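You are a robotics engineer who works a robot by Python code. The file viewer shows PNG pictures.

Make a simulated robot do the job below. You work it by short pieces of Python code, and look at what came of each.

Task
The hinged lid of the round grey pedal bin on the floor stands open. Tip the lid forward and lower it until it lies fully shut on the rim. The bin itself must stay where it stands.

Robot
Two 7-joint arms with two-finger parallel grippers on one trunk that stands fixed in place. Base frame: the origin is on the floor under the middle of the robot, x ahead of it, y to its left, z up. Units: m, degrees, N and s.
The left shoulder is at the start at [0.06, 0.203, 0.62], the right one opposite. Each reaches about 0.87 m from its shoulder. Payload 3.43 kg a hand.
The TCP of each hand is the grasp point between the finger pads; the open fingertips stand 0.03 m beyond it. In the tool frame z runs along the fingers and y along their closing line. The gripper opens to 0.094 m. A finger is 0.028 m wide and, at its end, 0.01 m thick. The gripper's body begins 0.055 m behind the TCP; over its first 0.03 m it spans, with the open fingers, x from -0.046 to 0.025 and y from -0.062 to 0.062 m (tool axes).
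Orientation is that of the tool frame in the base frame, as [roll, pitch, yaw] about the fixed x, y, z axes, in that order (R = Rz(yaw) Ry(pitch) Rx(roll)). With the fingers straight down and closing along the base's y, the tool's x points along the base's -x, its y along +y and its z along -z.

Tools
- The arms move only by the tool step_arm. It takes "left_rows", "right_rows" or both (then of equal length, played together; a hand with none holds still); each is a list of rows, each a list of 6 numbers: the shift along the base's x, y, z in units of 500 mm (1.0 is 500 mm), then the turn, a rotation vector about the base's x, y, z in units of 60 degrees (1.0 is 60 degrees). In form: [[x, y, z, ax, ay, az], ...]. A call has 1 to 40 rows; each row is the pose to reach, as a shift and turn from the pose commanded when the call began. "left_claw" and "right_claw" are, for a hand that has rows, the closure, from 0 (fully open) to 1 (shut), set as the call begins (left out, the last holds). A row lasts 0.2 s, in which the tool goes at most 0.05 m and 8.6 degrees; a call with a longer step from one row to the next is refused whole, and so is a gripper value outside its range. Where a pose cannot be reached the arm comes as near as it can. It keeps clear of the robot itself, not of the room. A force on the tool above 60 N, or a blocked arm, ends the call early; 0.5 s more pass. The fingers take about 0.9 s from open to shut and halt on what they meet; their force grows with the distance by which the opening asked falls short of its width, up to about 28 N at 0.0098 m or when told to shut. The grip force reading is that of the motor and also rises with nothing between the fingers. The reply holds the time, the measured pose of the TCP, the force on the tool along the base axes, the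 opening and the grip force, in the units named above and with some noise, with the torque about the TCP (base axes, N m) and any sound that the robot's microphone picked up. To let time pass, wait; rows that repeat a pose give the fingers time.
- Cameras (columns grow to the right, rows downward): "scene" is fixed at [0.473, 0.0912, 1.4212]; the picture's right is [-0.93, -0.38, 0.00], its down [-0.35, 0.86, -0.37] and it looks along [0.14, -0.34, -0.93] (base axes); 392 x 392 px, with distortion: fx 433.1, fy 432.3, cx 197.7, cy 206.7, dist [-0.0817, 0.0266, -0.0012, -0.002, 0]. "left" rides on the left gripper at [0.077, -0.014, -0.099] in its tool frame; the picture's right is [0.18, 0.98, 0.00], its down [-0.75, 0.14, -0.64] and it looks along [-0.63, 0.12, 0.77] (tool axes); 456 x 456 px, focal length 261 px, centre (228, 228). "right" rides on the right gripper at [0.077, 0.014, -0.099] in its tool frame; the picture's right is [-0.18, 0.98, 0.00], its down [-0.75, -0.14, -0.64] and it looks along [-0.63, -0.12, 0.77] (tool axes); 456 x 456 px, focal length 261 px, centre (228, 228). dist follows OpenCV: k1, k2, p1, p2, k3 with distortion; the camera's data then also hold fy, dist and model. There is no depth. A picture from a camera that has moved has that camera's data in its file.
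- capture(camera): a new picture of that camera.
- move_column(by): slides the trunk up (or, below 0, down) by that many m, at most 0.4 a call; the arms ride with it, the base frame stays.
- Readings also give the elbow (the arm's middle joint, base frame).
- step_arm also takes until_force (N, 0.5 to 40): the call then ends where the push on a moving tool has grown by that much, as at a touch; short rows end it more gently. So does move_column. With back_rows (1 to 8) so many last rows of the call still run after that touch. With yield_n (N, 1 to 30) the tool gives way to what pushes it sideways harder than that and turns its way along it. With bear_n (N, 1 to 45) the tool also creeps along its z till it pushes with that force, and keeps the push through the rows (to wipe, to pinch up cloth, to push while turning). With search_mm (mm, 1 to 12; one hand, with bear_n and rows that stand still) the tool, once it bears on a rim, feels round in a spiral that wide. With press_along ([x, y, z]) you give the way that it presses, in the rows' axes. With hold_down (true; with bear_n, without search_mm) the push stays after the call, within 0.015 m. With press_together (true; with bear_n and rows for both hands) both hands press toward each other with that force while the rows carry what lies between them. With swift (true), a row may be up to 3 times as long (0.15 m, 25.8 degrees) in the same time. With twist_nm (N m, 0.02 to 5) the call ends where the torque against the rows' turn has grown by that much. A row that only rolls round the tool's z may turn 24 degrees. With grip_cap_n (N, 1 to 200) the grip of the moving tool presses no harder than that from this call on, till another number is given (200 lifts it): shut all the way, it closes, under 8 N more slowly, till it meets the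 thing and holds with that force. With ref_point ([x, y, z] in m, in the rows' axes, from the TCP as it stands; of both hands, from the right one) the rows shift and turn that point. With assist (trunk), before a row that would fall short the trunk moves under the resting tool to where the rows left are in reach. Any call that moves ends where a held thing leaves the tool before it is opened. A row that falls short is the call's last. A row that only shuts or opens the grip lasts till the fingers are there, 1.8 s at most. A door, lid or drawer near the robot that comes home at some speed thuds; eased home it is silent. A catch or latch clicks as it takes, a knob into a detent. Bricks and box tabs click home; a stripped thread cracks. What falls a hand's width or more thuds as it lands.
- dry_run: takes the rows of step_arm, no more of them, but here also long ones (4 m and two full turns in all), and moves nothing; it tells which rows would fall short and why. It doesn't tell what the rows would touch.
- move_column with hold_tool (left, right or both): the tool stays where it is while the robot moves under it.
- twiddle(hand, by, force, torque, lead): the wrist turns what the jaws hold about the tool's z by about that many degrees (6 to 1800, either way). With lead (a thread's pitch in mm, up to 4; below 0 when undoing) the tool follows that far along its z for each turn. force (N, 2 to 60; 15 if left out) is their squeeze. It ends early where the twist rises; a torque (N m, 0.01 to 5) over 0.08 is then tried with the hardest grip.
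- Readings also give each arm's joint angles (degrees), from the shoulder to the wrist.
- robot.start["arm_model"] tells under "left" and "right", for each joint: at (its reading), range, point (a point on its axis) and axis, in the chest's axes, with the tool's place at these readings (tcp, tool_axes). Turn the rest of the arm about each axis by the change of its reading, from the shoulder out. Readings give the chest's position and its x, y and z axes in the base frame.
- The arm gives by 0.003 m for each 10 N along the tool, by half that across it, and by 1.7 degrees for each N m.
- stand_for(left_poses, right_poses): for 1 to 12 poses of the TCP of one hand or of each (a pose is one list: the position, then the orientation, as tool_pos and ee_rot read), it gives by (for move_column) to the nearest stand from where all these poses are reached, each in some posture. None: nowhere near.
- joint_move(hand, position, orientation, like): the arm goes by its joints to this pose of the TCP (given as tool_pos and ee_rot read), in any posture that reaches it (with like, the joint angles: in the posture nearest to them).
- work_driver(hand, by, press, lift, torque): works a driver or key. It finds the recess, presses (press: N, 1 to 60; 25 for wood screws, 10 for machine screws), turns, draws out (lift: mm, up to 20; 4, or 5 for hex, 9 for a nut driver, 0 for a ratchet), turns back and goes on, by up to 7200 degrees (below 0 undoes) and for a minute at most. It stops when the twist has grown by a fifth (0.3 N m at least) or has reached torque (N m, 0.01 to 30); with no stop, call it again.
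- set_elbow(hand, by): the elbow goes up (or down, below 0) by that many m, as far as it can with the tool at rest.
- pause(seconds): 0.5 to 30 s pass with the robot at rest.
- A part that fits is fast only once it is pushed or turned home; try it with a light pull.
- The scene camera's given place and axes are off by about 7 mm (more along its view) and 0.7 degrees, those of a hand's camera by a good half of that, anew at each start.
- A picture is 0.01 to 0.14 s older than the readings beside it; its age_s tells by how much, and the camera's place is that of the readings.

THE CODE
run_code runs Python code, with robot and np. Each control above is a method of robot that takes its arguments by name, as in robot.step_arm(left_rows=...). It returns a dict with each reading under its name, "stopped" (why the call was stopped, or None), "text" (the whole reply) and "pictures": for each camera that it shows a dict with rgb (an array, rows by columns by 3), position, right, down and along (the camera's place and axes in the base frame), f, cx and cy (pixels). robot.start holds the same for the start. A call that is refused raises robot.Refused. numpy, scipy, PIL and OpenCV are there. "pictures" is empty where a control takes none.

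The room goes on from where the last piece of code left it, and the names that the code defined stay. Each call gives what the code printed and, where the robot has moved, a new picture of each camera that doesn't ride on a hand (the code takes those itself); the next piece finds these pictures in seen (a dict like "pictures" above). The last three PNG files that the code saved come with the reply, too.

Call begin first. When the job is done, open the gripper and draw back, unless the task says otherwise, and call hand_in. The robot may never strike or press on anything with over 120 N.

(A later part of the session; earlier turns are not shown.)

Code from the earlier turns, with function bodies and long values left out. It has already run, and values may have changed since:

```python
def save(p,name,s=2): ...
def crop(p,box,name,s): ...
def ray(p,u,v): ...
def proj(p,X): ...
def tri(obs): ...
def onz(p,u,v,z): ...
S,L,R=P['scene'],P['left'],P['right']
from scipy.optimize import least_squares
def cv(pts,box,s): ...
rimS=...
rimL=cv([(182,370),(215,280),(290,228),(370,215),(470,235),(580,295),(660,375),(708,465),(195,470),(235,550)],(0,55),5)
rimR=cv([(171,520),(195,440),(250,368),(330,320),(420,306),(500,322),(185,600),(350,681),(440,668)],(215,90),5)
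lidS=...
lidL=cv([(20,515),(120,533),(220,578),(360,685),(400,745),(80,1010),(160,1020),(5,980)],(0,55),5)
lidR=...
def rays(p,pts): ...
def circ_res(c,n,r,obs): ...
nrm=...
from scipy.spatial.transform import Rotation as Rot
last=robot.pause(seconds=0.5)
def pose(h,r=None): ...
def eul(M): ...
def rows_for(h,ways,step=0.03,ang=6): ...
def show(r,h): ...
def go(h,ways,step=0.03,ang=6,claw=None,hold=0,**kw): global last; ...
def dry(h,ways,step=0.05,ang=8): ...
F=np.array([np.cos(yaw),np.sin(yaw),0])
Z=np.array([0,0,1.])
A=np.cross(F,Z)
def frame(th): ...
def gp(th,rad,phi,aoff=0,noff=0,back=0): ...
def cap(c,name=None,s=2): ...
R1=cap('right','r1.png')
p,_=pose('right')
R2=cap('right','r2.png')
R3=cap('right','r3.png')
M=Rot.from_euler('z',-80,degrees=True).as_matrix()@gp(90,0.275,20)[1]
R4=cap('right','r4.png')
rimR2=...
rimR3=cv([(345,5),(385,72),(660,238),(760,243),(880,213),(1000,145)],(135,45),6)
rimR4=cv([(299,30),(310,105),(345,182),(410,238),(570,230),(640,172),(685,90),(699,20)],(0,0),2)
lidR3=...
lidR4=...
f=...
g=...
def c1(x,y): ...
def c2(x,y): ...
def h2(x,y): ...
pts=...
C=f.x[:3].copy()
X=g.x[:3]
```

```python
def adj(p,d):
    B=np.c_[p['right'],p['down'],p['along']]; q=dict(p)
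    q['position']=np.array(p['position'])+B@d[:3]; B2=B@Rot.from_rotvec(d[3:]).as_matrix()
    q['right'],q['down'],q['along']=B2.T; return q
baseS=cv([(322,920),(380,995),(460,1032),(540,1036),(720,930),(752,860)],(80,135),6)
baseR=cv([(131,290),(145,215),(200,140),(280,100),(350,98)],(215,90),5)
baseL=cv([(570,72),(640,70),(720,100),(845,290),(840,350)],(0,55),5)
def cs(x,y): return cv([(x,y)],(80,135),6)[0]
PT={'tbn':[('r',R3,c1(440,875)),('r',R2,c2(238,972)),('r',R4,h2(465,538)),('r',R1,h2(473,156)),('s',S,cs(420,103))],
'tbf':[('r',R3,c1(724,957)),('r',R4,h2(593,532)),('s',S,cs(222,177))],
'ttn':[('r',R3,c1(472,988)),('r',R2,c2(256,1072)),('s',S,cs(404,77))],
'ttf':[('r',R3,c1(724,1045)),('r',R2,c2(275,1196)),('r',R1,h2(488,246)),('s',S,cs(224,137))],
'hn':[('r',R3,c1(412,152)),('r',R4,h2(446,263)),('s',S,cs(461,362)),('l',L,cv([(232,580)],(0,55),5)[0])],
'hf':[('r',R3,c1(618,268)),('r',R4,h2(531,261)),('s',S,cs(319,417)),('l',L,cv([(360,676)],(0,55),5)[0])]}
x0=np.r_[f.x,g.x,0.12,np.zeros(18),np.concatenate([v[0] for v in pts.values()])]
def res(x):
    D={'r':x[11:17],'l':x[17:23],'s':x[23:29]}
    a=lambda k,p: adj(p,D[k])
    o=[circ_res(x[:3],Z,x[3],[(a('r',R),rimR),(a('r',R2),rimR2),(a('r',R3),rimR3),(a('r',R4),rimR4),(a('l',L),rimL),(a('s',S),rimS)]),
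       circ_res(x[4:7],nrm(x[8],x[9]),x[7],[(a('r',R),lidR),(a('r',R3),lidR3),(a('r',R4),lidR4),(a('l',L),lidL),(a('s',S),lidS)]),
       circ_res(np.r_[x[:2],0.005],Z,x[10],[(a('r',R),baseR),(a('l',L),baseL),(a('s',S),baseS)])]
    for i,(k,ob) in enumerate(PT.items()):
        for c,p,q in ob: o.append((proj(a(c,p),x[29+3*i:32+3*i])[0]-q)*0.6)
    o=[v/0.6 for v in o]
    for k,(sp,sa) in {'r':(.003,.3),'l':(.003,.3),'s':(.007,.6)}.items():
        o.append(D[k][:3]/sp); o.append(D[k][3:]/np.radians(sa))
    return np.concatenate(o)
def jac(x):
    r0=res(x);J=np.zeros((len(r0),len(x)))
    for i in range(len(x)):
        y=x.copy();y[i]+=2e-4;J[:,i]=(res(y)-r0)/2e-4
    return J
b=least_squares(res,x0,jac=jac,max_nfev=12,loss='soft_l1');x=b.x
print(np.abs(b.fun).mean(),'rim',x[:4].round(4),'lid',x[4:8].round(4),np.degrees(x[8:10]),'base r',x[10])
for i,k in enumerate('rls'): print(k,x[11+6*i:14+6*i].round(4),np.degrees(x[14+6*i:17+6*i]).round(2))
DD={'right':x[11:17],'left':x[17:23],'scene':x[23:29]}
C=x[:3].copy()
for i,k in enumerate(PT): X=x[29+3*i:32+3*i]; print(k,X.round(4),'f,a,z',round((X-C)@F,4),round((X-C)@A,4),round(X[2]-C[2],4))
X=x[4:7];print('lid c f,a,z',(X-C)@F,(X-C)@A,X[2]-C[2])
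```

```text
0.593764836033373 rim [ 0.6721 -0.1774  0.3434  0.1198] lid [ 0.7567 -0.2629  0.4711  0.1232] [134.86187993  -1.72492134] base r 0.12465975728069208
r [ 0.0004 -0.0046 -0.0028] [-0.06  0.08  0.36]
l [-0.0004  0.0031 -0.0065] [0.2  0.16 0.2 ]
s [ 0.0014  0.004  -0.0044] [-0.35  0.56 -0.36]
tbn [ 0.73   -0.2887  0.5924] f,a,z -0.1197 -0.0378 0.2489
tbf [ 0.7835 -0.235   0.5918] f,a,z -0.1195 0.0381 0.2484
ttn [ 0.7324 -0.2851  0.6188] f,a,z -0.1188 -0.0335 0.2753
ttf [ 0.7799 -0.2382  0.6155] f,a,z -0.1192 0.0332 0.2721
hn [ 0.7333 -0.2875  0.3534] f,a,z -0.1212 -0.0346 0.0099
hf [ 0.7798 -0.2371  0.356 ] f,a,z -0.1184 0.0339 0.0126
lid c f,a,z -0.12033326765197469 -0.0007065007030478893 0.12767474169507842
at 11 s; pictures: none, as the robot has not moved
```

```python
C=np.array([0.672,-0.178,0.345]); H=C-0.125*F+0.003*Z
PHI=50; U0=0.285; A0=-0.018; NO=-0.003; TH0=88.3
def G(th,back=0,du=0,dn=0): return gp(th,U0+du,PHI,A0,NO+dn,back)
w=[([0.58,-0.27,0.72],gp(90,0.275,35)[1]),G(TH0,0.14),G(TH0,0.06)]
dry('right',w+[G(TH0)]+[G(t) for t in [75,60,45,30,15,0]]+[G(0,0.08)],step=0.08,ang=15)
go('right',w,claw=0.55,hold=2)
R5=cap('right','r5.png')
```

```text
every row is in reach
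t 15.7 stop None {'tool_pos': [0.7094, -0.3066, 0.6718], 'ee_rot': [-177.6, 49.7, -132.9], 'ft_force': [0.8, -0.1, 0.3], 'mean force': [0.59, 0.41, -0.41], 'moment': [-0.03, 0.01, 0.02], 'gripper_width': 0.0421, 'grasp_force': 0.1, 'joint angles': [15.8, 36.3, 3.0, 61.7, 27.2, 54.6, -76.8], 'elbow': [0.2847, -0.346, 0.839]}
at 16 s; pictures: scene, r5.png
```

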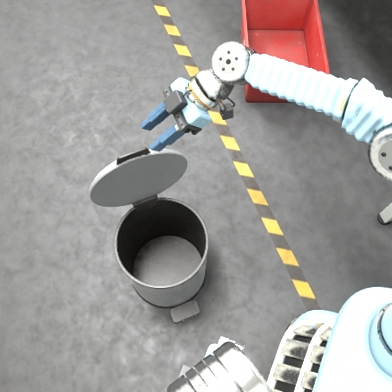

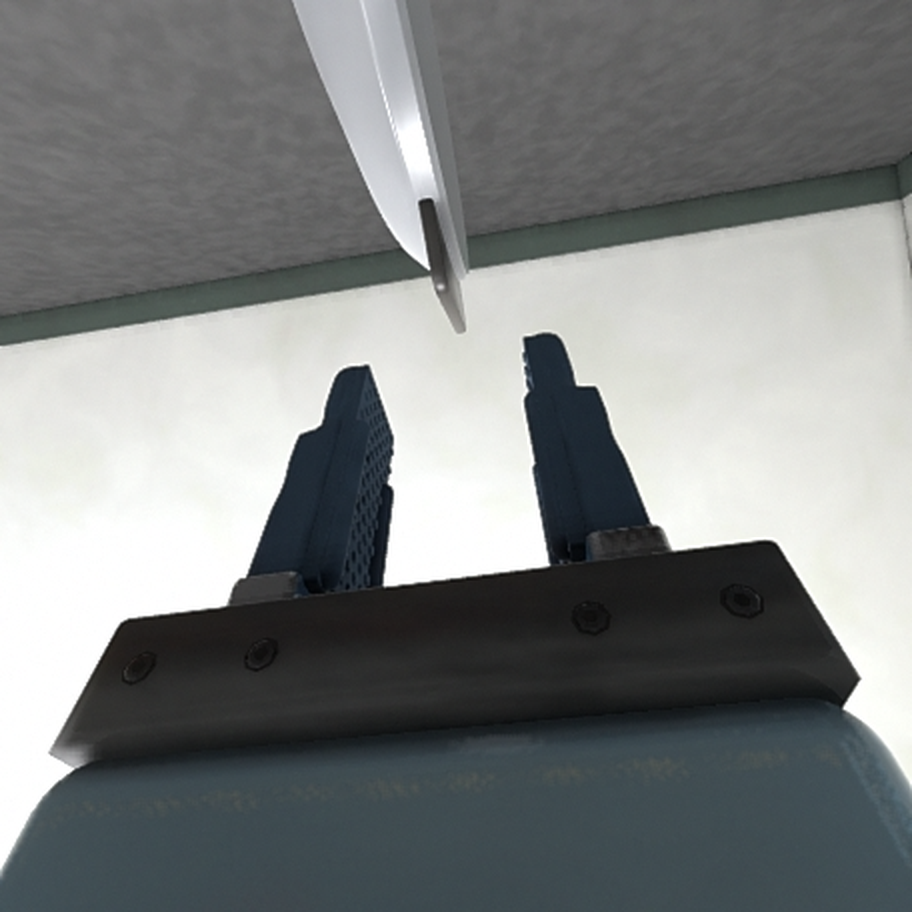

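```python
p,M=pose('right')
for nm,cam in [('raw',R5),('adj',adj(R5,DD['right']))]:
    print(nm,[(proj(cam,p+M@np.array([xx,yy,0.03]))[0]*2+0.5).round(0) for xx in (0.014,0.01) for yy in (-0.021,0.021)])
    print('  tab',[(proj(cam,x[29+3*i:32+3*i])[0]*2+0.5).round(0) for i in range(4)])
go('right',[G(TH0)],step=0.01,hold=2,until_force=4)
R6=cap('right','r6.png'); S6=cap('scene'); crop(S6,(80,100,230,250),'c1.png',6)
```

```text
raw [array([371., 349.]), array([523., 323.]), array([375., 362.]), array([525., 337.])]
  tab [array([429., 182.]), array([458., 270.]), array([444., 275.]), array([464., 320.])]
adj [array([370., 368.]), array([519., 342.]), array([374., 380.]), array([520., 355.])]
  tab [array([425., 202.]), array([455., 282.]), array([441., 292.]), array([461., 332.])]
t 18.7 stop None {'tool_pos': [0.7446, -0.2759, 0.634], 'ee_rot': [-177.3, 50.2, -133.2], 'ft_force': [0.1, -0.8, 0.7], 'mean force': [0.06, -0.12, -0.21], 'moment': [0.01, 0.02, -0.01], 'gripper_width': 0.0421, 'grasp_force': 0.2, 'joint angles': [13.4, 43.3, 3.3, 57.8, 26.9, 50.0, -75.8], 'elbow': [0.314, -0.3327, 0.8105]}
at 19 s; pictures: scene, r6.png, c1.png
```

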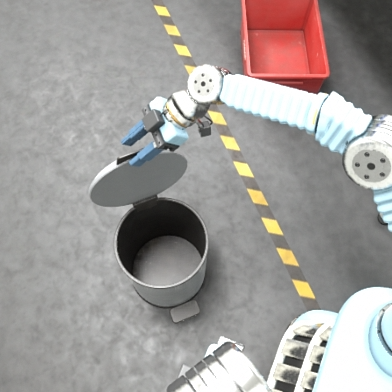

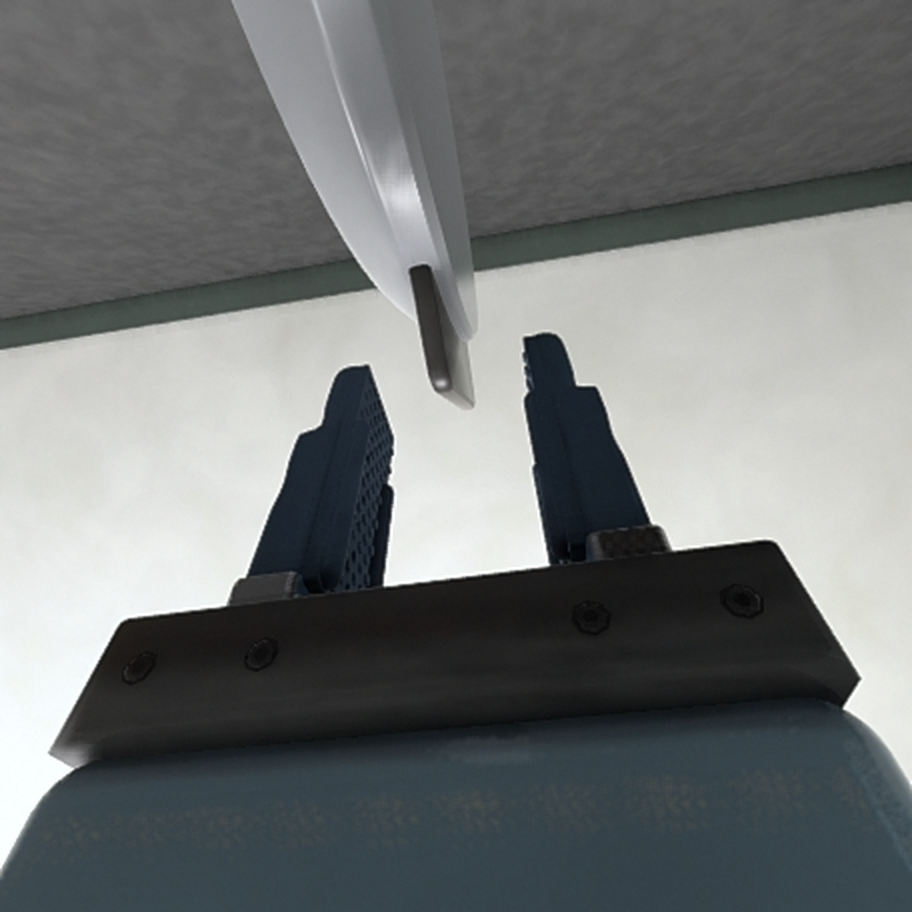

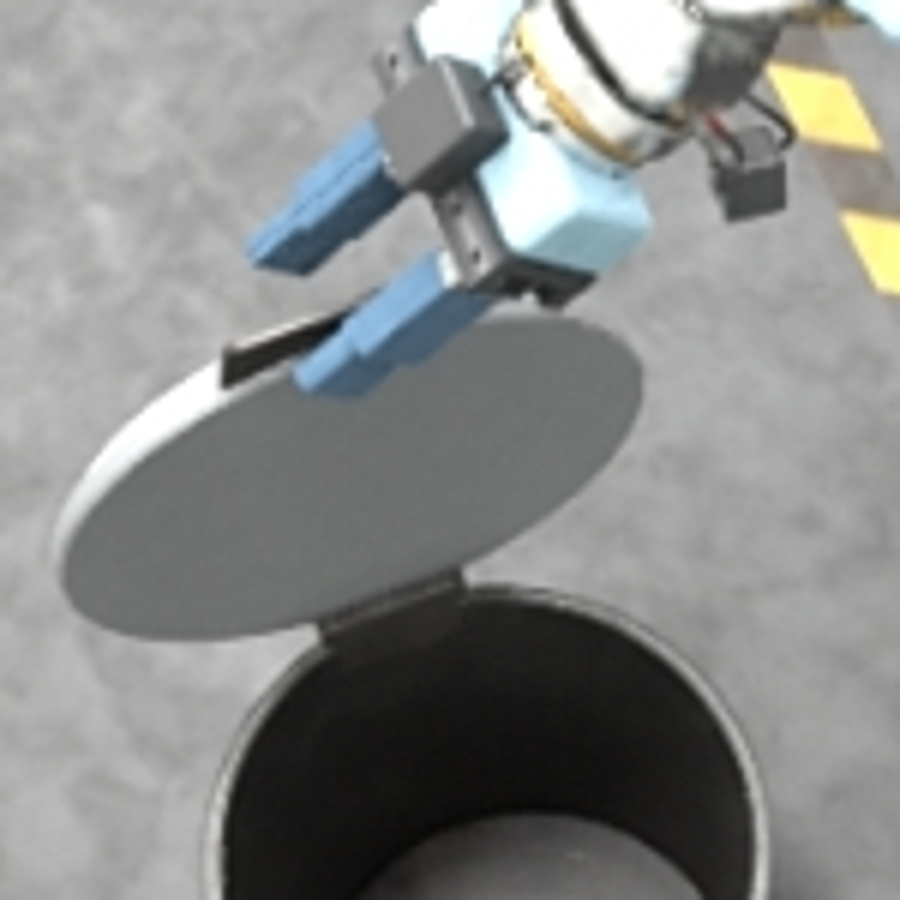

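```python
U0=0.283
go('right',[G(TH0)],claw=0.883,hold=5)
R7=cap('right','r7.png')
go('right',[G(t) for t in np.linspace(TH0,70,11)[1:]],hold=3,until_force=6)
print(last['text'][-400:])
R8=cap('right','r8.png')
```

```text
t 20.0 stop None {'tool_pos': [0.7446, -0.2738, 0.6317], 'ee_rot': [-177.6, 50.3, -133.1], 'ft_force': [0.0, 0.3, 0.1], 'mean force': [-0.04, 0.03, 0.09], 'moment': [-0.02, -0.04, 0.03], 'gripper_width': 0.011, 'grasp_force': 0.1, 'joint angles': [13.6, 43.7, 3.6, 57.6, 26.9, 50.4, -76.3], 'elbow': [0.3178, -0.3365, 0.8077]}
t 24.4 stop None {'tool_pos': [0.6787, -0.2132, 0.6141], 'ee_rot': [-150.7, 45.6, -113.3], 'ft_force': [-0.5, 1.1, -0.5], 'mean force': [-0.05, 0.47, -0.23], 'moment': [0.03, -0.01, 0.02], 'gripper_width': 0.011, 'grasp_force': 0.0, 'joint angles': [14.0, 28.1, 12.1, 95.7, 28.1, 14.5, -92.8], 'elbow': [0.2492, -0.3373, 0.8739]}
.03, -0.01, 0.02]
right_gripper_width: 0.011
right_grasp_force: 0.0
right_joint angles: [14.0, 28.1, 12.1, 95.7, 28.1, 14.5, -92.8]
right_elbow: [0.2492, -0.3373, 0.8739]
right joints allow a turn about the tool's z of: [300.0, -160.0]
trunk travel left (down, up): [-0.175, 0.075]
chest position: [0.0016, 0.0003, 0.6196]
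chest axes: [[1.0, 0.0, -0.0025], [0.0, 1.0, 0.0005], [0.0025, -0.0005, 1.0]]
at 24 s; pictures: scene, r7.png, r8.png
```

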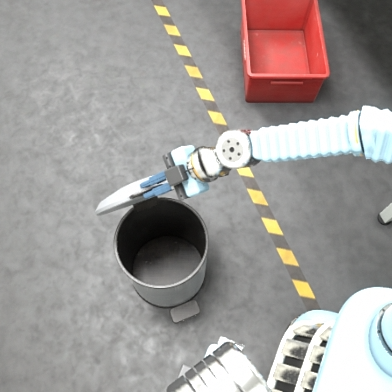

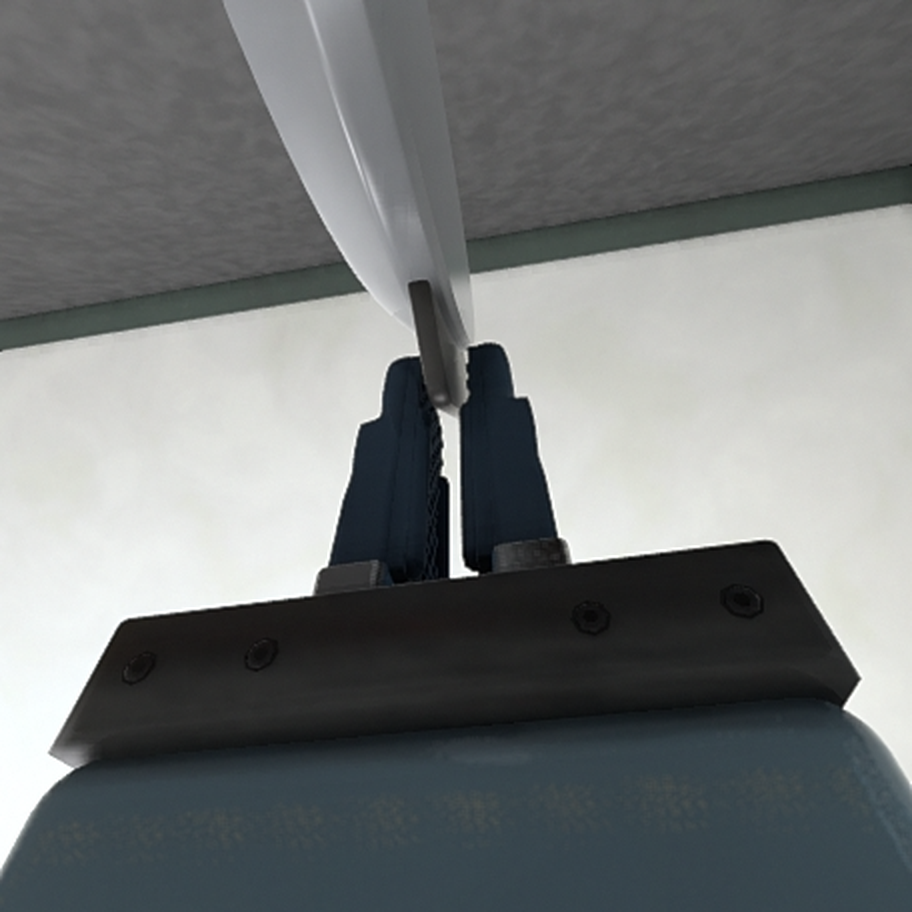

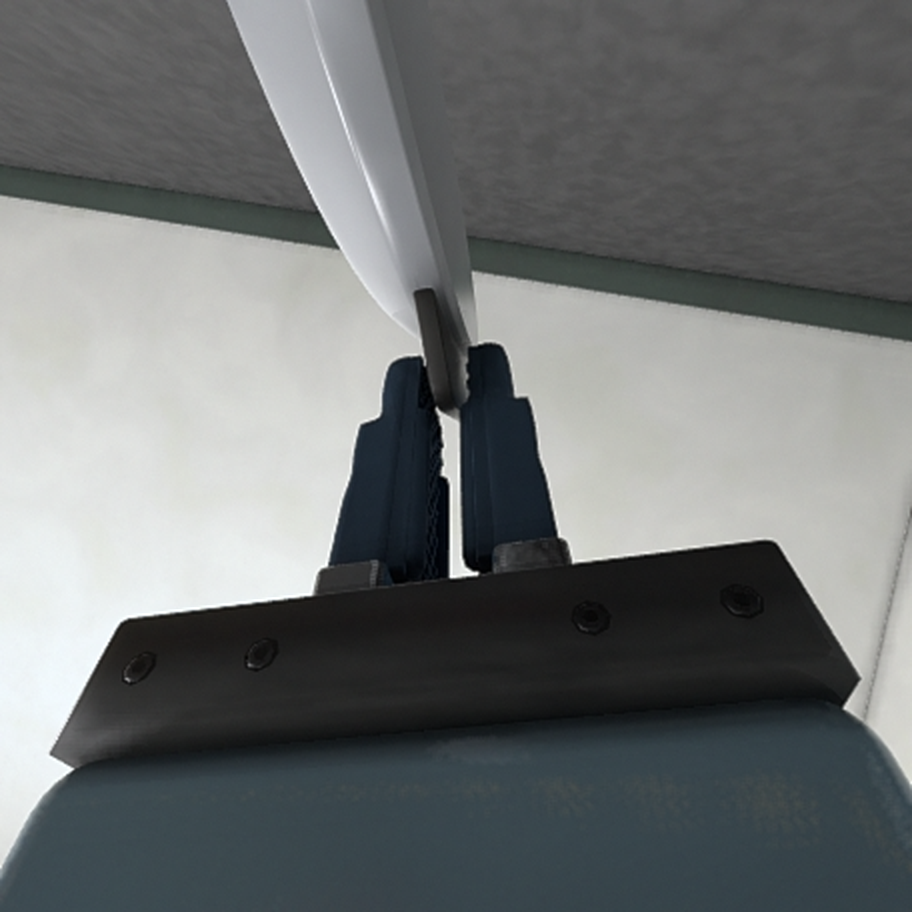

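```python
dry('right',[G(t) for t in np.linspace(70,0,29)[1:]])
go('right',[G(t) for t in np.linspace(70,45,14)[1:]],hold=3,until_force=6)
R9=cap('right','r9.png')
print(G(45)[0])
```

```text
every row is in reach
t 30.0 stop None {'tool_pos': [0.6087, -0.1392, 0.5486], 'ee_rot': [-122.2, 32.9, -94.5], 'ft_force': [-0.9, 0.5, -0.8], 'mean force': [-0.65, 0.67, -0.29], 'moment': [0.02, 0.01, -0.01], 'gripper_width': 0.0114, 'grasp_force': 0.4, 'joint angles': [25.1, 33.6, 34.6, 124.9, 16.6, -36.5, -104.2], 'elbow': [0.2656, -0.3635, 0.8465]}
[ 0.60766043 -0.13911627  0.55023254]
at 30 s; pictures: scene, r9.png
```

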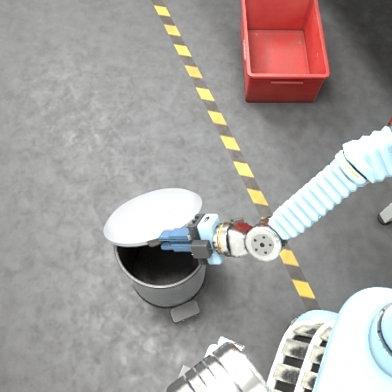

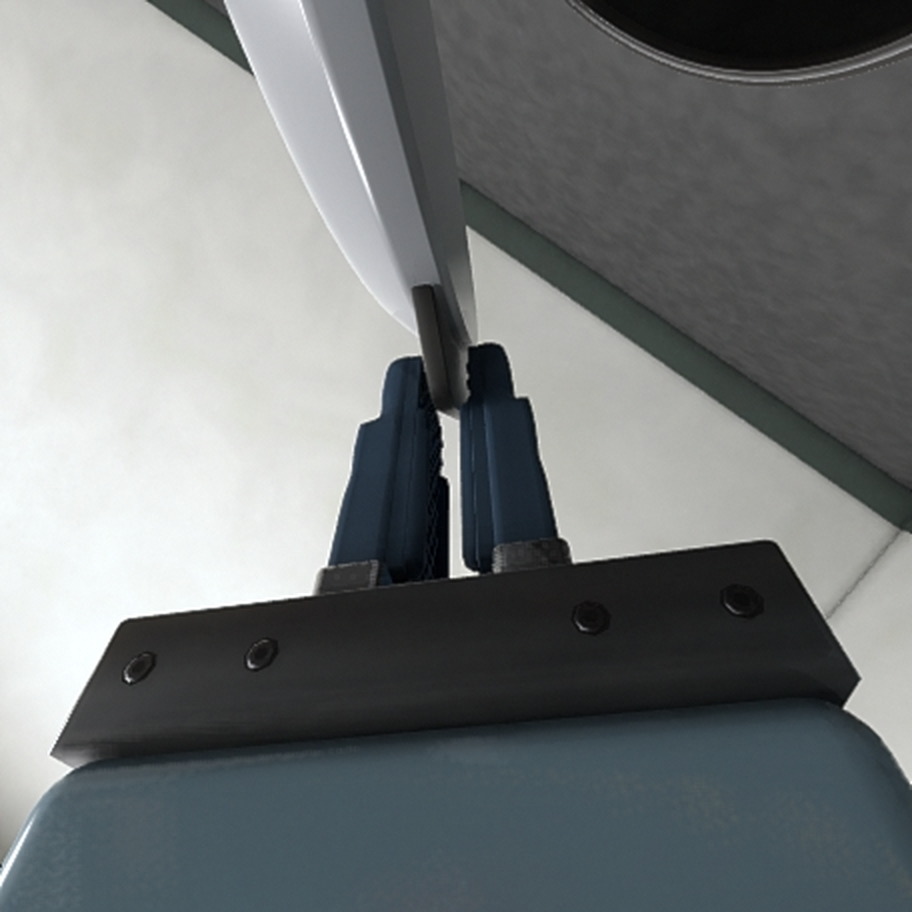

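```python
go('right',[G(t) for t in np.linspace(45,12,18)[1:]],hold=3,until_force=6)
R10=cap('right','r10.png')
print(G(12)[0],eul(G(12)[1]))
```

```text
t 37.5 stop None {'tool_pos': [0.5521, -0.0837, 0.4092], 'ee_rot': [-98.3, 9.1, -85.6], 'ft_force': [-1.9, 0.1, 0.0], 'mean force': [-1.33, 0.55, -0.83], 'moment': [-0.02, 0.02, -0.02], 'gripper_width': 0.0115, 'grasp_force': 0.8, 'joint angles': [11.8, 67.1, 17.0, 128.2, -4.7, -93.1, -118.0], 'elbow': [0.3844, -0.2903, 0.6949]}
[ 0.55236316 -0.08381901  0.40977345] [-97.78007663   9.16450348 -85.62449824]
at 38 s; pictures: scene, r10.png
```

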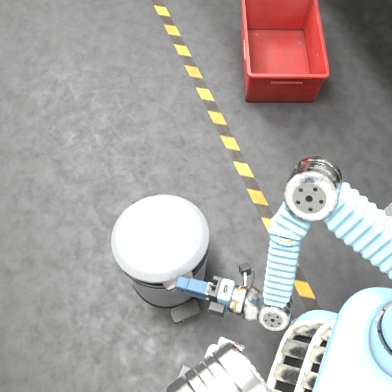

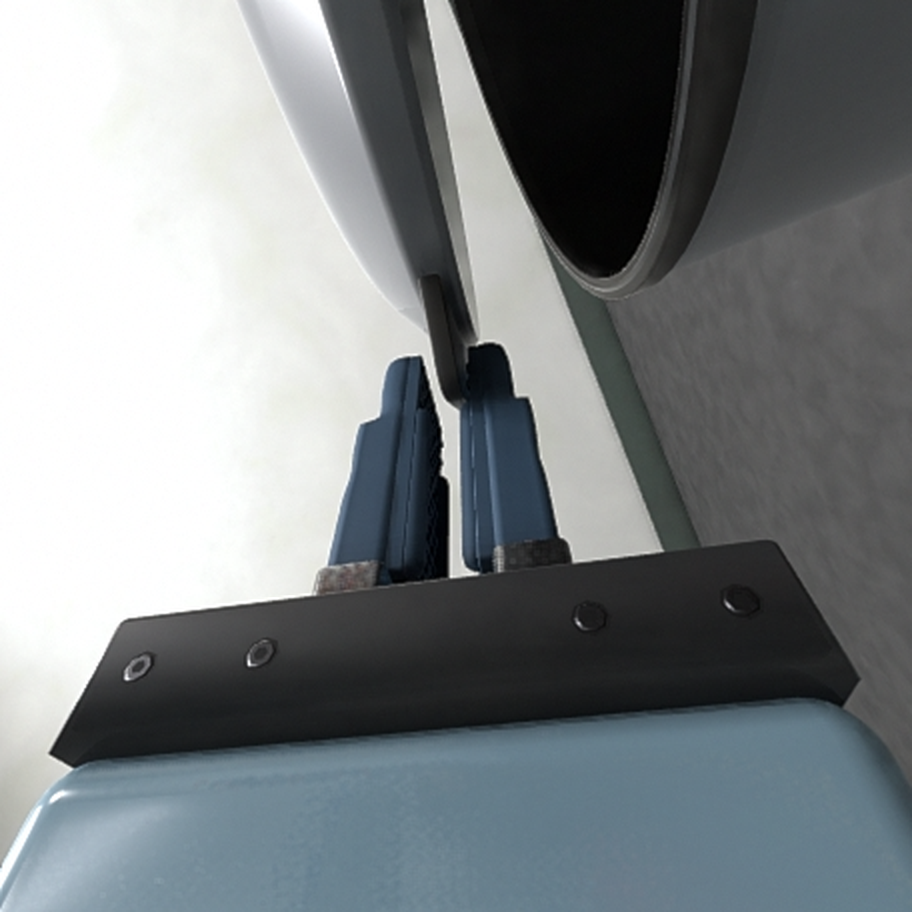

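```python
go('right',[G(t) for t in np.linspace(12,3,10)[1:]],hold=3,until_force=4)
R11=cap('right','r11.png')
print(G(3)[0])
```

```text
t 40.1 stop None {'tool_pos': [0.5481, -0.0796, 0.3671], 'ee_rot': [-91.6, 2.3, -84.9], 'ft_force': [-2.2, 1.4, -2.3], 'mean force': [-1.72, 1.58, -0.96], 'moment': [0.04, -0.01, -0.02], 'gripper_width': 0.0114, 'grasp_force': 0.8, 'joint angles': [9.3, 77.0, 10.9, 121.2, -10.7, -102.6, -121.5], 'elbow': [0.3965, -0.2637, 0.6377]}
[ 0.54793447 -0.07939032  0.36580696]
at 40 s; pictures: scene, r11.png
```

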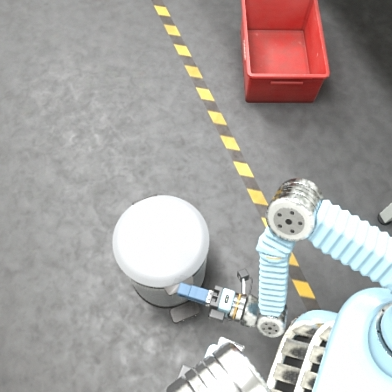

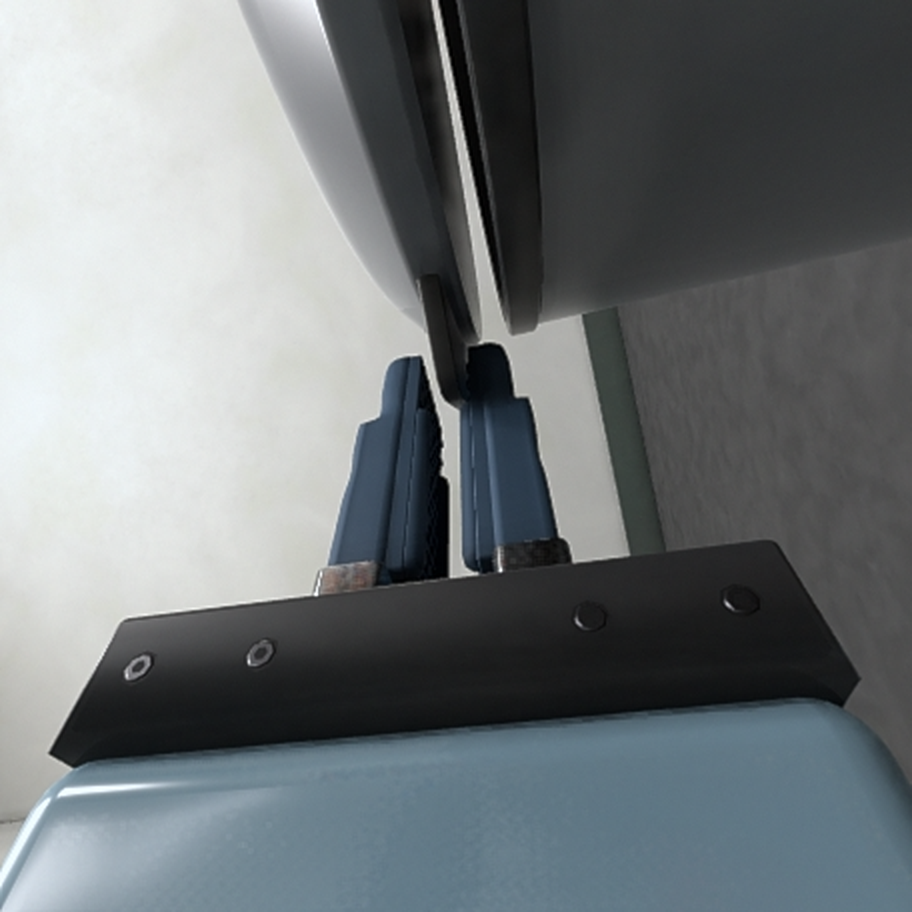

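```python
p,M=pose('right')
go('right',[(p+np.array([0,0,-0.011]),G(0.5)[1])],step=0.001,hold=3,until_force=4)
print(last['text'][:200]); print([k for k in last if 'sound' in k.lower()])
R12=cap('right','r12.png')
```

```text
t 43.4 stop None {'tool_pos': [0.5482, -0.0782, 0.3556], 'ee_rot': [-90.4, 0.9, -84.9], 'ft_force': [-2.7, 3.0, 0.8], 'mean force': [-2.48, 2.74, 1.13], 'moment': [0.01, 0.0, -0.02], 'gripper_width': 0.0109, 'grasp_force': 0.1, 'joint angles': [8.7, 79.1, 9.4, 119.3, -11.5, -104.0, -121.9], 'elbow': [0.4014, -0.2548, 0.6286]}
time_s: 43.4
left_tool_pos: [0.4387, 0.1043, 0.8254]
left_ee_rot: [-180.0, -0.1, -179.9]
left_ft_force: [-0.4, 0.3, -0.6]
left_mean force: [-0.12, 0.29, -0.18]
left_moment: [0.01, 0.01, 0.01]
left_gri
[]
at 43 s; pictures: scene, r12.png
```

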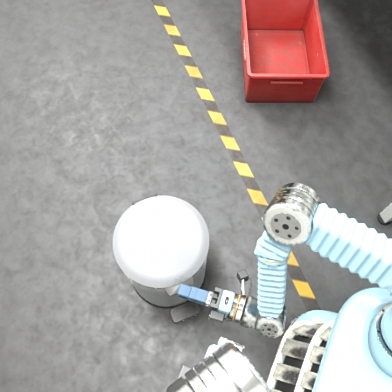

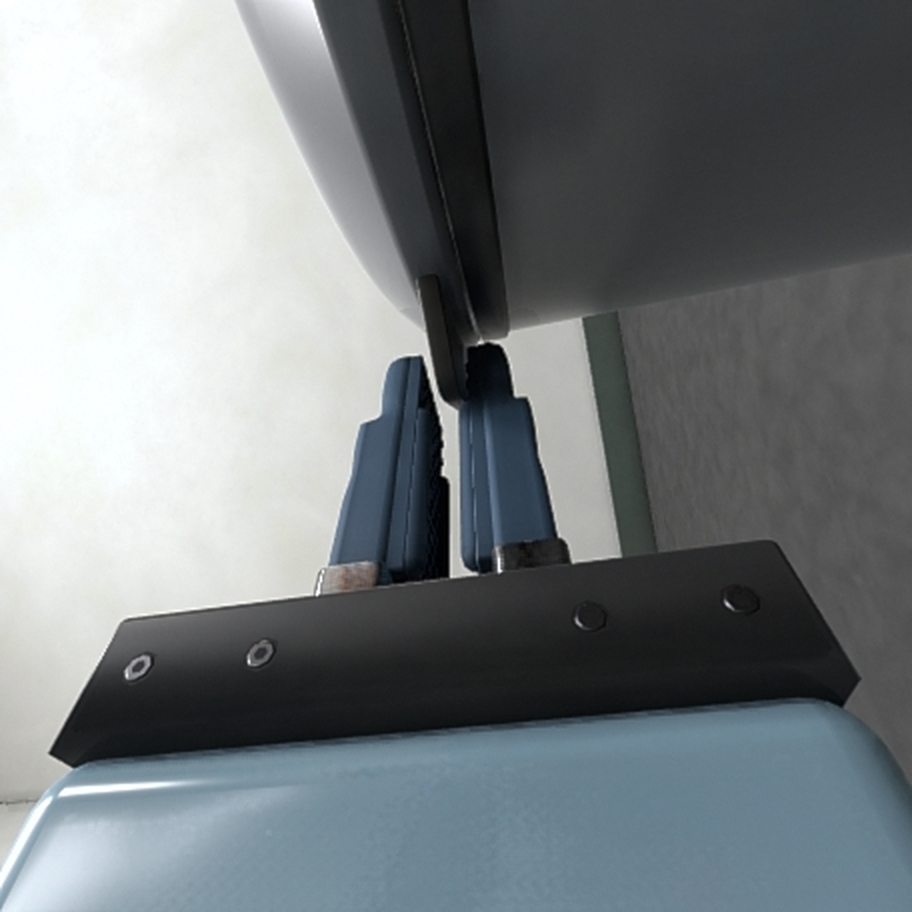

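```python
p,M=pose('right')
go('right',[(p+0.004*F,M)],step=0.001,hold=3)
p,M=pose('right')
go('right',[(p-0.003*Z,M)],step=0.001,hold=3,until_force=3)
R13=cap('right','r13.png'); crop(R13,(170,90,300,230),'c1.png',7)
```

```text
t 44.8 stop None {'tool_pos': [0.5465, -0.0767, 0.3565], 'ee_rot': [-90.4, 0.9, -84.9], 'ft_force': [0.5, -0.4, -1.0], 'mean force': [-0.08, 0.11, -0.39], 'moment': [-0.02, 0.01, -0.01], 'gripper_width': 0.0112, 'grasp_force': 0.1, 'joint angles': [8.5, 79.3, 9.6, 119.4, -11.3, -104.4, -122.1], 'elbow': [0.3988, -0.2554, 0.6299]}
t 46.4 stop None {'tool_pos': [0.5461, -0.0762, 0.3522], 'ee_rot': [-90.4, 0.9, -84.9], 'ft_force': [0.0, -0.2, -0.3], 'mean force': [0.17, 0.18, -0.08], 'moment': [0.01, 0.0, 0.0], 'gripper_width': 0.0112, 'grasp_force': 0.0, 'joint angles': [8.5, 79.8, 9.4, 119.0, -11.5, -104.6, -122.0], 'elbow': [0.3988, -0.2529, 0.6266]}
at 46 s; pictures: scene, r13.png, c1.png
```

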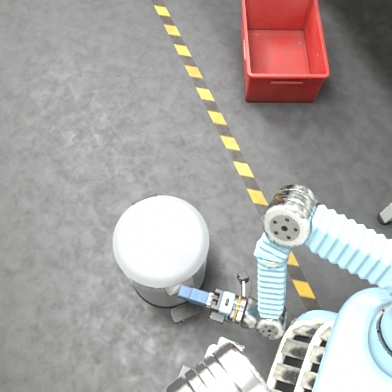

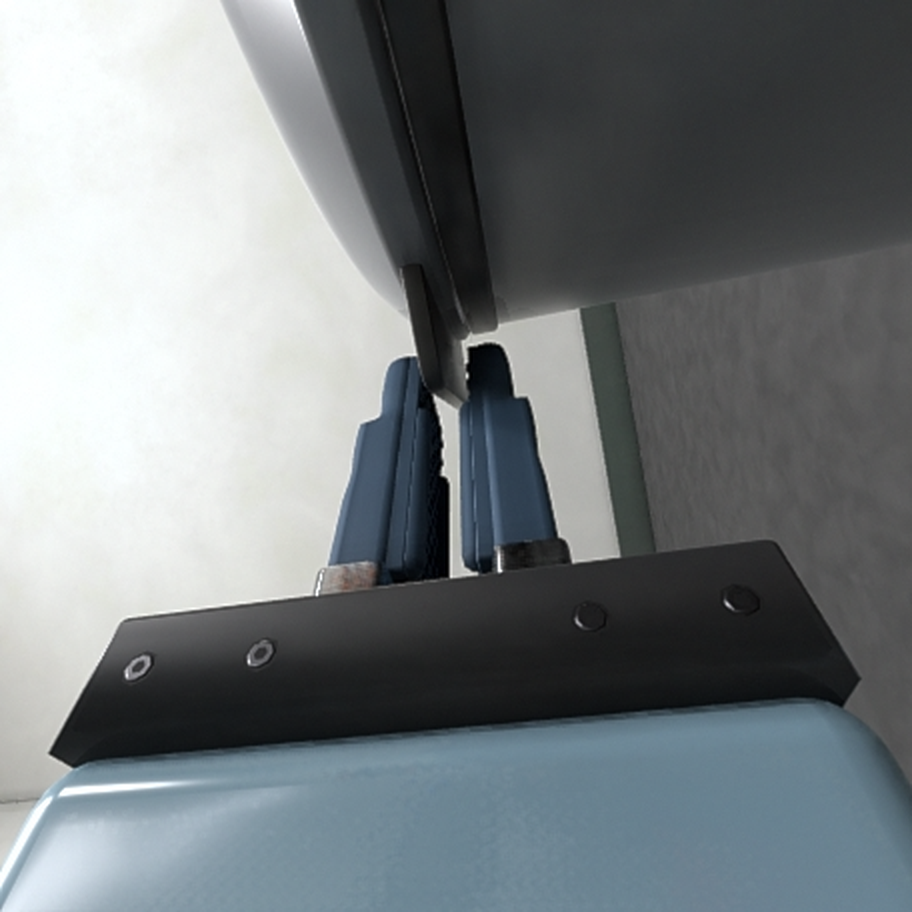

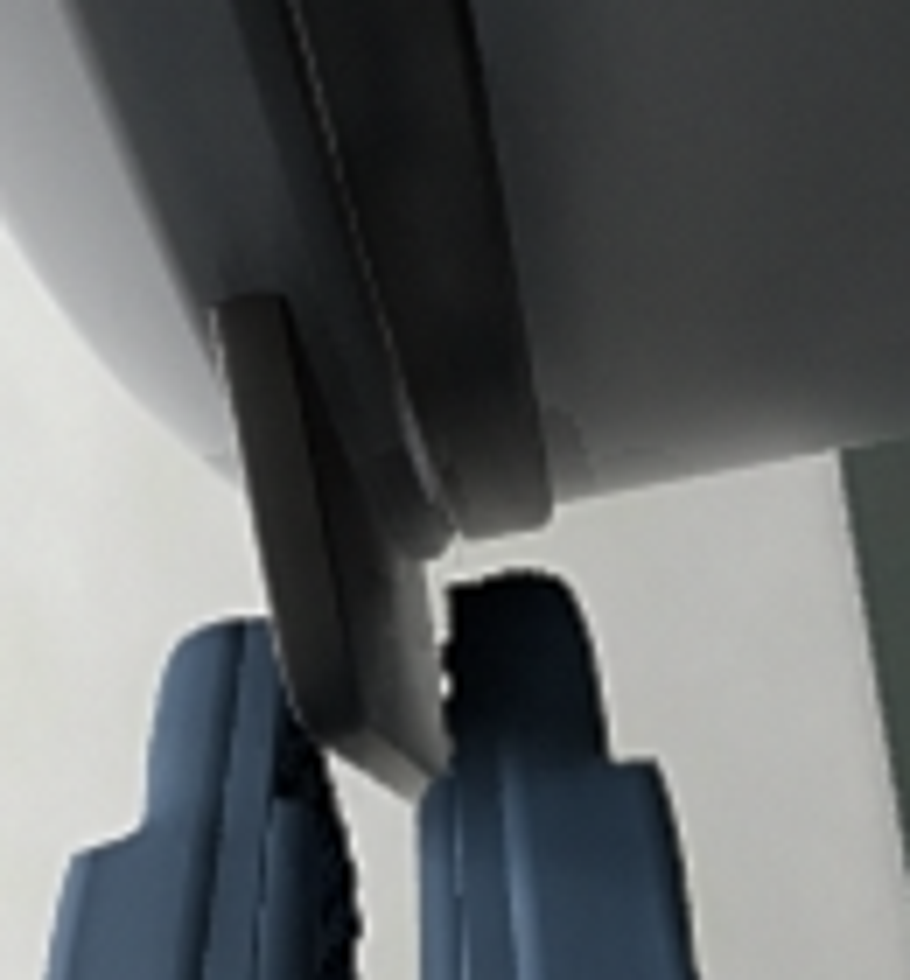

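```python
p,M=pose('right')
go('right',[(p-0.006*Z,M)],step=0.0005,hold=2,until_force=2)
last=robot.pause(seconds=0.6); show(last,'right')
R14=cap('right'); crop(R14,(170,90,300,230),'c1.png',7)
```

```text
t 48.9 stop stopped in row 10 (right hand): the force on the tool changed by as much as was asked; the commanded pose now lies on the row's line, as far along as the tool got {'tool_pos': [0.546, -0.0761, 0.3506], 'ee_rot': [-90.3, 0.8, -85.0], 'ft_force': [0.9, -0.1, 2.1], 'moment': [0.01, -0.02, 0.01], 'gripper_width': 0.0115, 'grasp_force': 0.8, 'joint angles': [8.5, 80.2, 9.1, 118.7, -11.6, -104.7, -121.8], 'elbow': [0.3997, -0.2502, 0.6225]}
t 49.5 stop None {'tool_pos': [0.5459, -0.0762, 0.3506], 'ee_rot': [-90.3, 0.8, -84.8], 'ft_force': [0.0, -0.6, 0.9], 'mean force': [0.67, 0.21, 1.31], 'moment': [-0.03, -0.06, 0.01], 'gripper_width': 0.0115, 'grasp_force': 0.2, 'joint angles': [8.5, 80.2, 9.1, 118.7, -11.7, -104.7, -121.8], 'elbow': [0.3997, -0.2502, 0.6225]}
at 49 s; pictures: scene, c1.png
```

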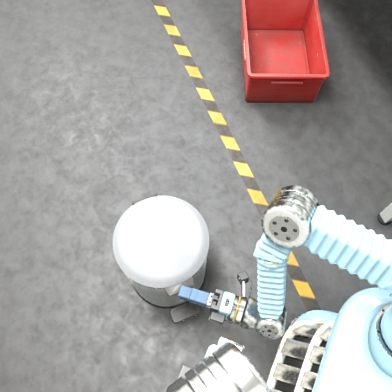

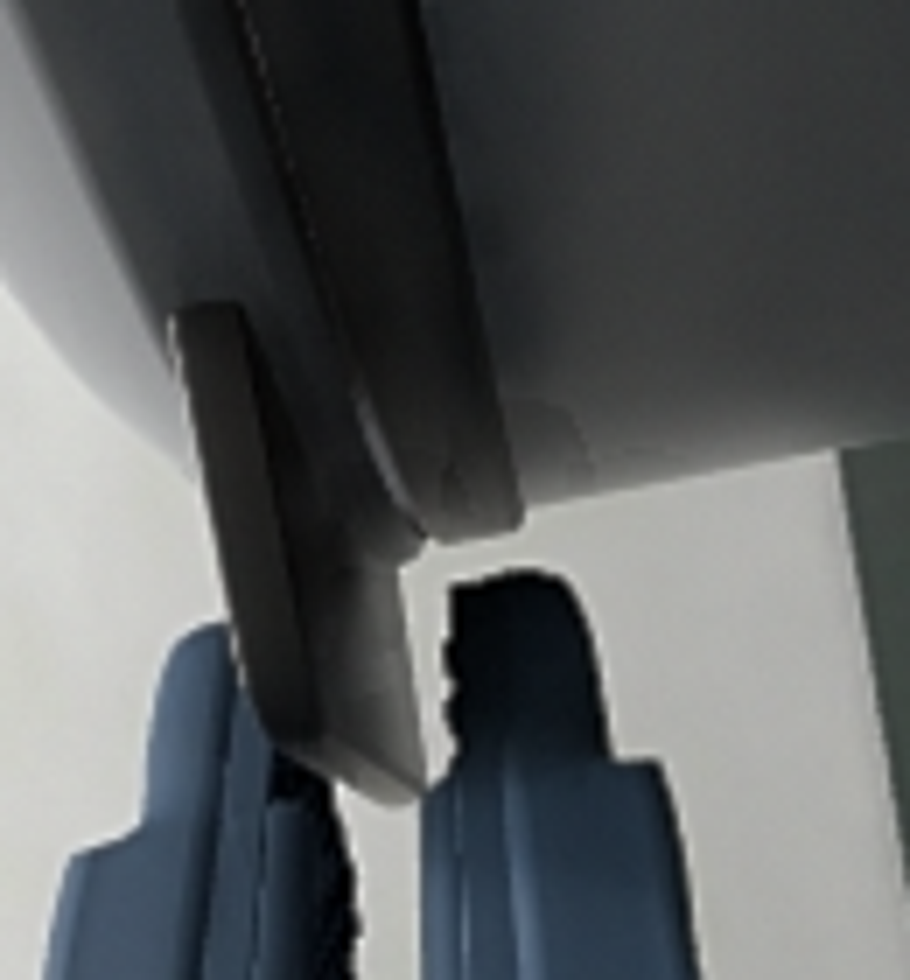

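```python
p,M=pose('right')
w=[(p+0.002*Z+0.035*F,M)]
w2=[(p+0.06*F+0.10*Z,M),(np.array([0.50,-0.12,0.58]),gp(35,0.3,55)[1])]
dry('right',w+w2)
go('right',[(p+0.002*Z,M)],step=0.001,claw=0.7,hold=3)
go('right',w,step=0.005,hold=2,until_force=4)
R15=cap('right','r15.png')
```

```text
right hand would fall short: row 8, 9 (row 8: joint 4 at its end (1 is at the shoulder); short by 0.021 m and 5.0 degrees; the last pose is in reach with the trunk moved by -0.05 m; with assist the robot looks for a place from which the rows are in reach)
t 51.0 stop None {'tool_pos': [0.5463, -0.0765, 0.3533], 'ee_rot': [-90.3, 0.8, -85.4], 'ft_force': [0.0, 0.0, -0.3], 'mean force': [0.17, -0.26, -0.19], 'moment': [0.01, 0.0, 0.01], 'gripper_width': 0.0285, 'grasp_force': 0.1, 'joint angles': [8.4, 80.1, 9.5, 118.8, -11.0, -104.8, -122.0], 'elbow': [0.4033, -0.2517, 0.6229]}
t 53.2 stop None {'tool_pos': [0.5205, -0.0509, 0.3507], 'ee_rot': [-90.3, 0.3, -84.4], 'ft_force': [-0.4, -0.3, 0.2], 'mean force': [0.46, 0.06, 0.18], 'moment': [-0.02, -0.02, -0.01], 'gripper_width': 0.0285, 'grasp_force': 0.1, 'joint angles': [5.8, 82.7, 10.5, 120.9, -9.7, -109.3, -123.8], 'elbow': [0.4046, -0.2305, 0.6118]}
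at 53 s; pictures: scene, r15.png
```

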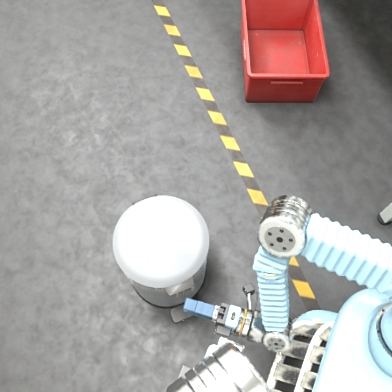

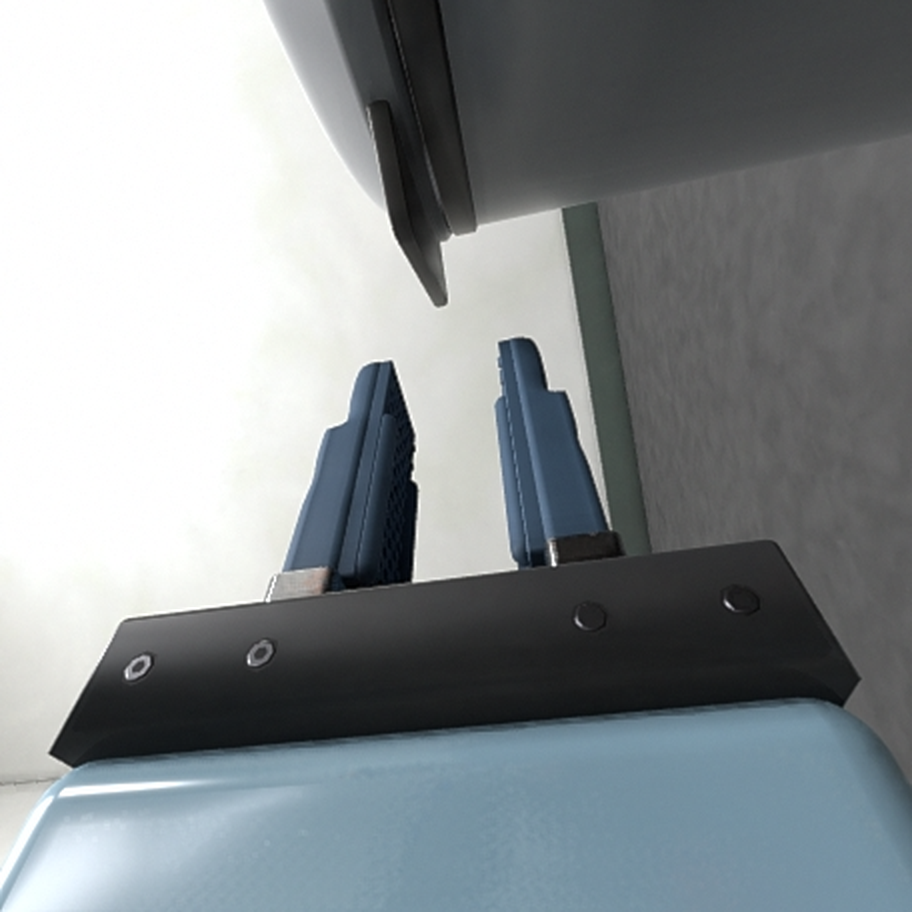

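```python
p,M=pose('right')
w=[(p+0.10*Z,gp(15,0.3,48)[1]),(np.array([0.57,-0.12,0.58]),gp(45,0.3,45)[1]),(np.array([0.56,-0.28,0.70]),Rot.from_euler('xyz',[180,20,180],degrees=True).as_matrix())]
r=dry('right',w)
```

```text
every row is in reach
at 53 s; pictures: scene
```

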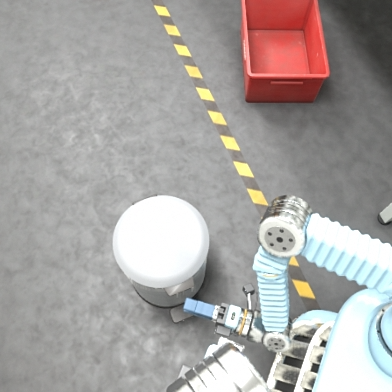

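```python
go('right',w[:1],step=0.015,hold=1,until_force=6)
go('right',w[1:]+[(np.array([0.42,-0.30,0.78]),Rot.from_euler('xyz',[180,0,180],degrees=True).as_matrix())],step=0.03,ang=6,claw=0.0,hold=2)
S2=cap('scene'); Rf=cap('right','rf.png'); Lf=cap('left')
box=(80,135,220,335)
a=np.hstack([np.asarray(q['rgb'])[box[1]:box[3],box[0]:box[2]] for q in (S,S2)]); save({'rgb':a},'c1.png',4)
a=np.hstack([np.asarray(q['rgb'])[55:285,0:190] for q in (L,Lf)]); save({'rgb':a},'c2.png',3)
```

```text
t 57.7 stop None {'tool_pos': [0.52, -0.0514, 0.4516], 'ee_rot': [-100.4, 11.3, -88.3], 'ft_force': [1.6, 0.2, -0.3], 'moment': [0.0, 0.0, -0.05], 'gripper_width': 0.0285, 'grasp_force': 0.0, 'joint angles': [10.2, 64.6, 27.1, 135.3, 6.3, -98.2, -121.6], 'elbow': [0.3819, -0.2824, 0.7142]}
t 63.1 stop None {'tool_pos': [0.4215, -0.2993, 0.78], 'ee_rot': [-179.7, 0.1, 179.9], 'ft_force': [0.2, 0.2, 0.9], 'mean force': [-1.23, 0.28, -0.1], 'moment': [0.03, -0.01, -0.01], 'gripper_width': 0.0942, 'grasp_force': 0.0, 'joint angles': [42.2, 2.1, 49.7, 88.4, 158.2, -92.6, -172.9], 'elbow': [0.1056, -0.3219, 0.9354]}
at 63 s; pictures: scene, rf.png, c1.png, c2.png
```

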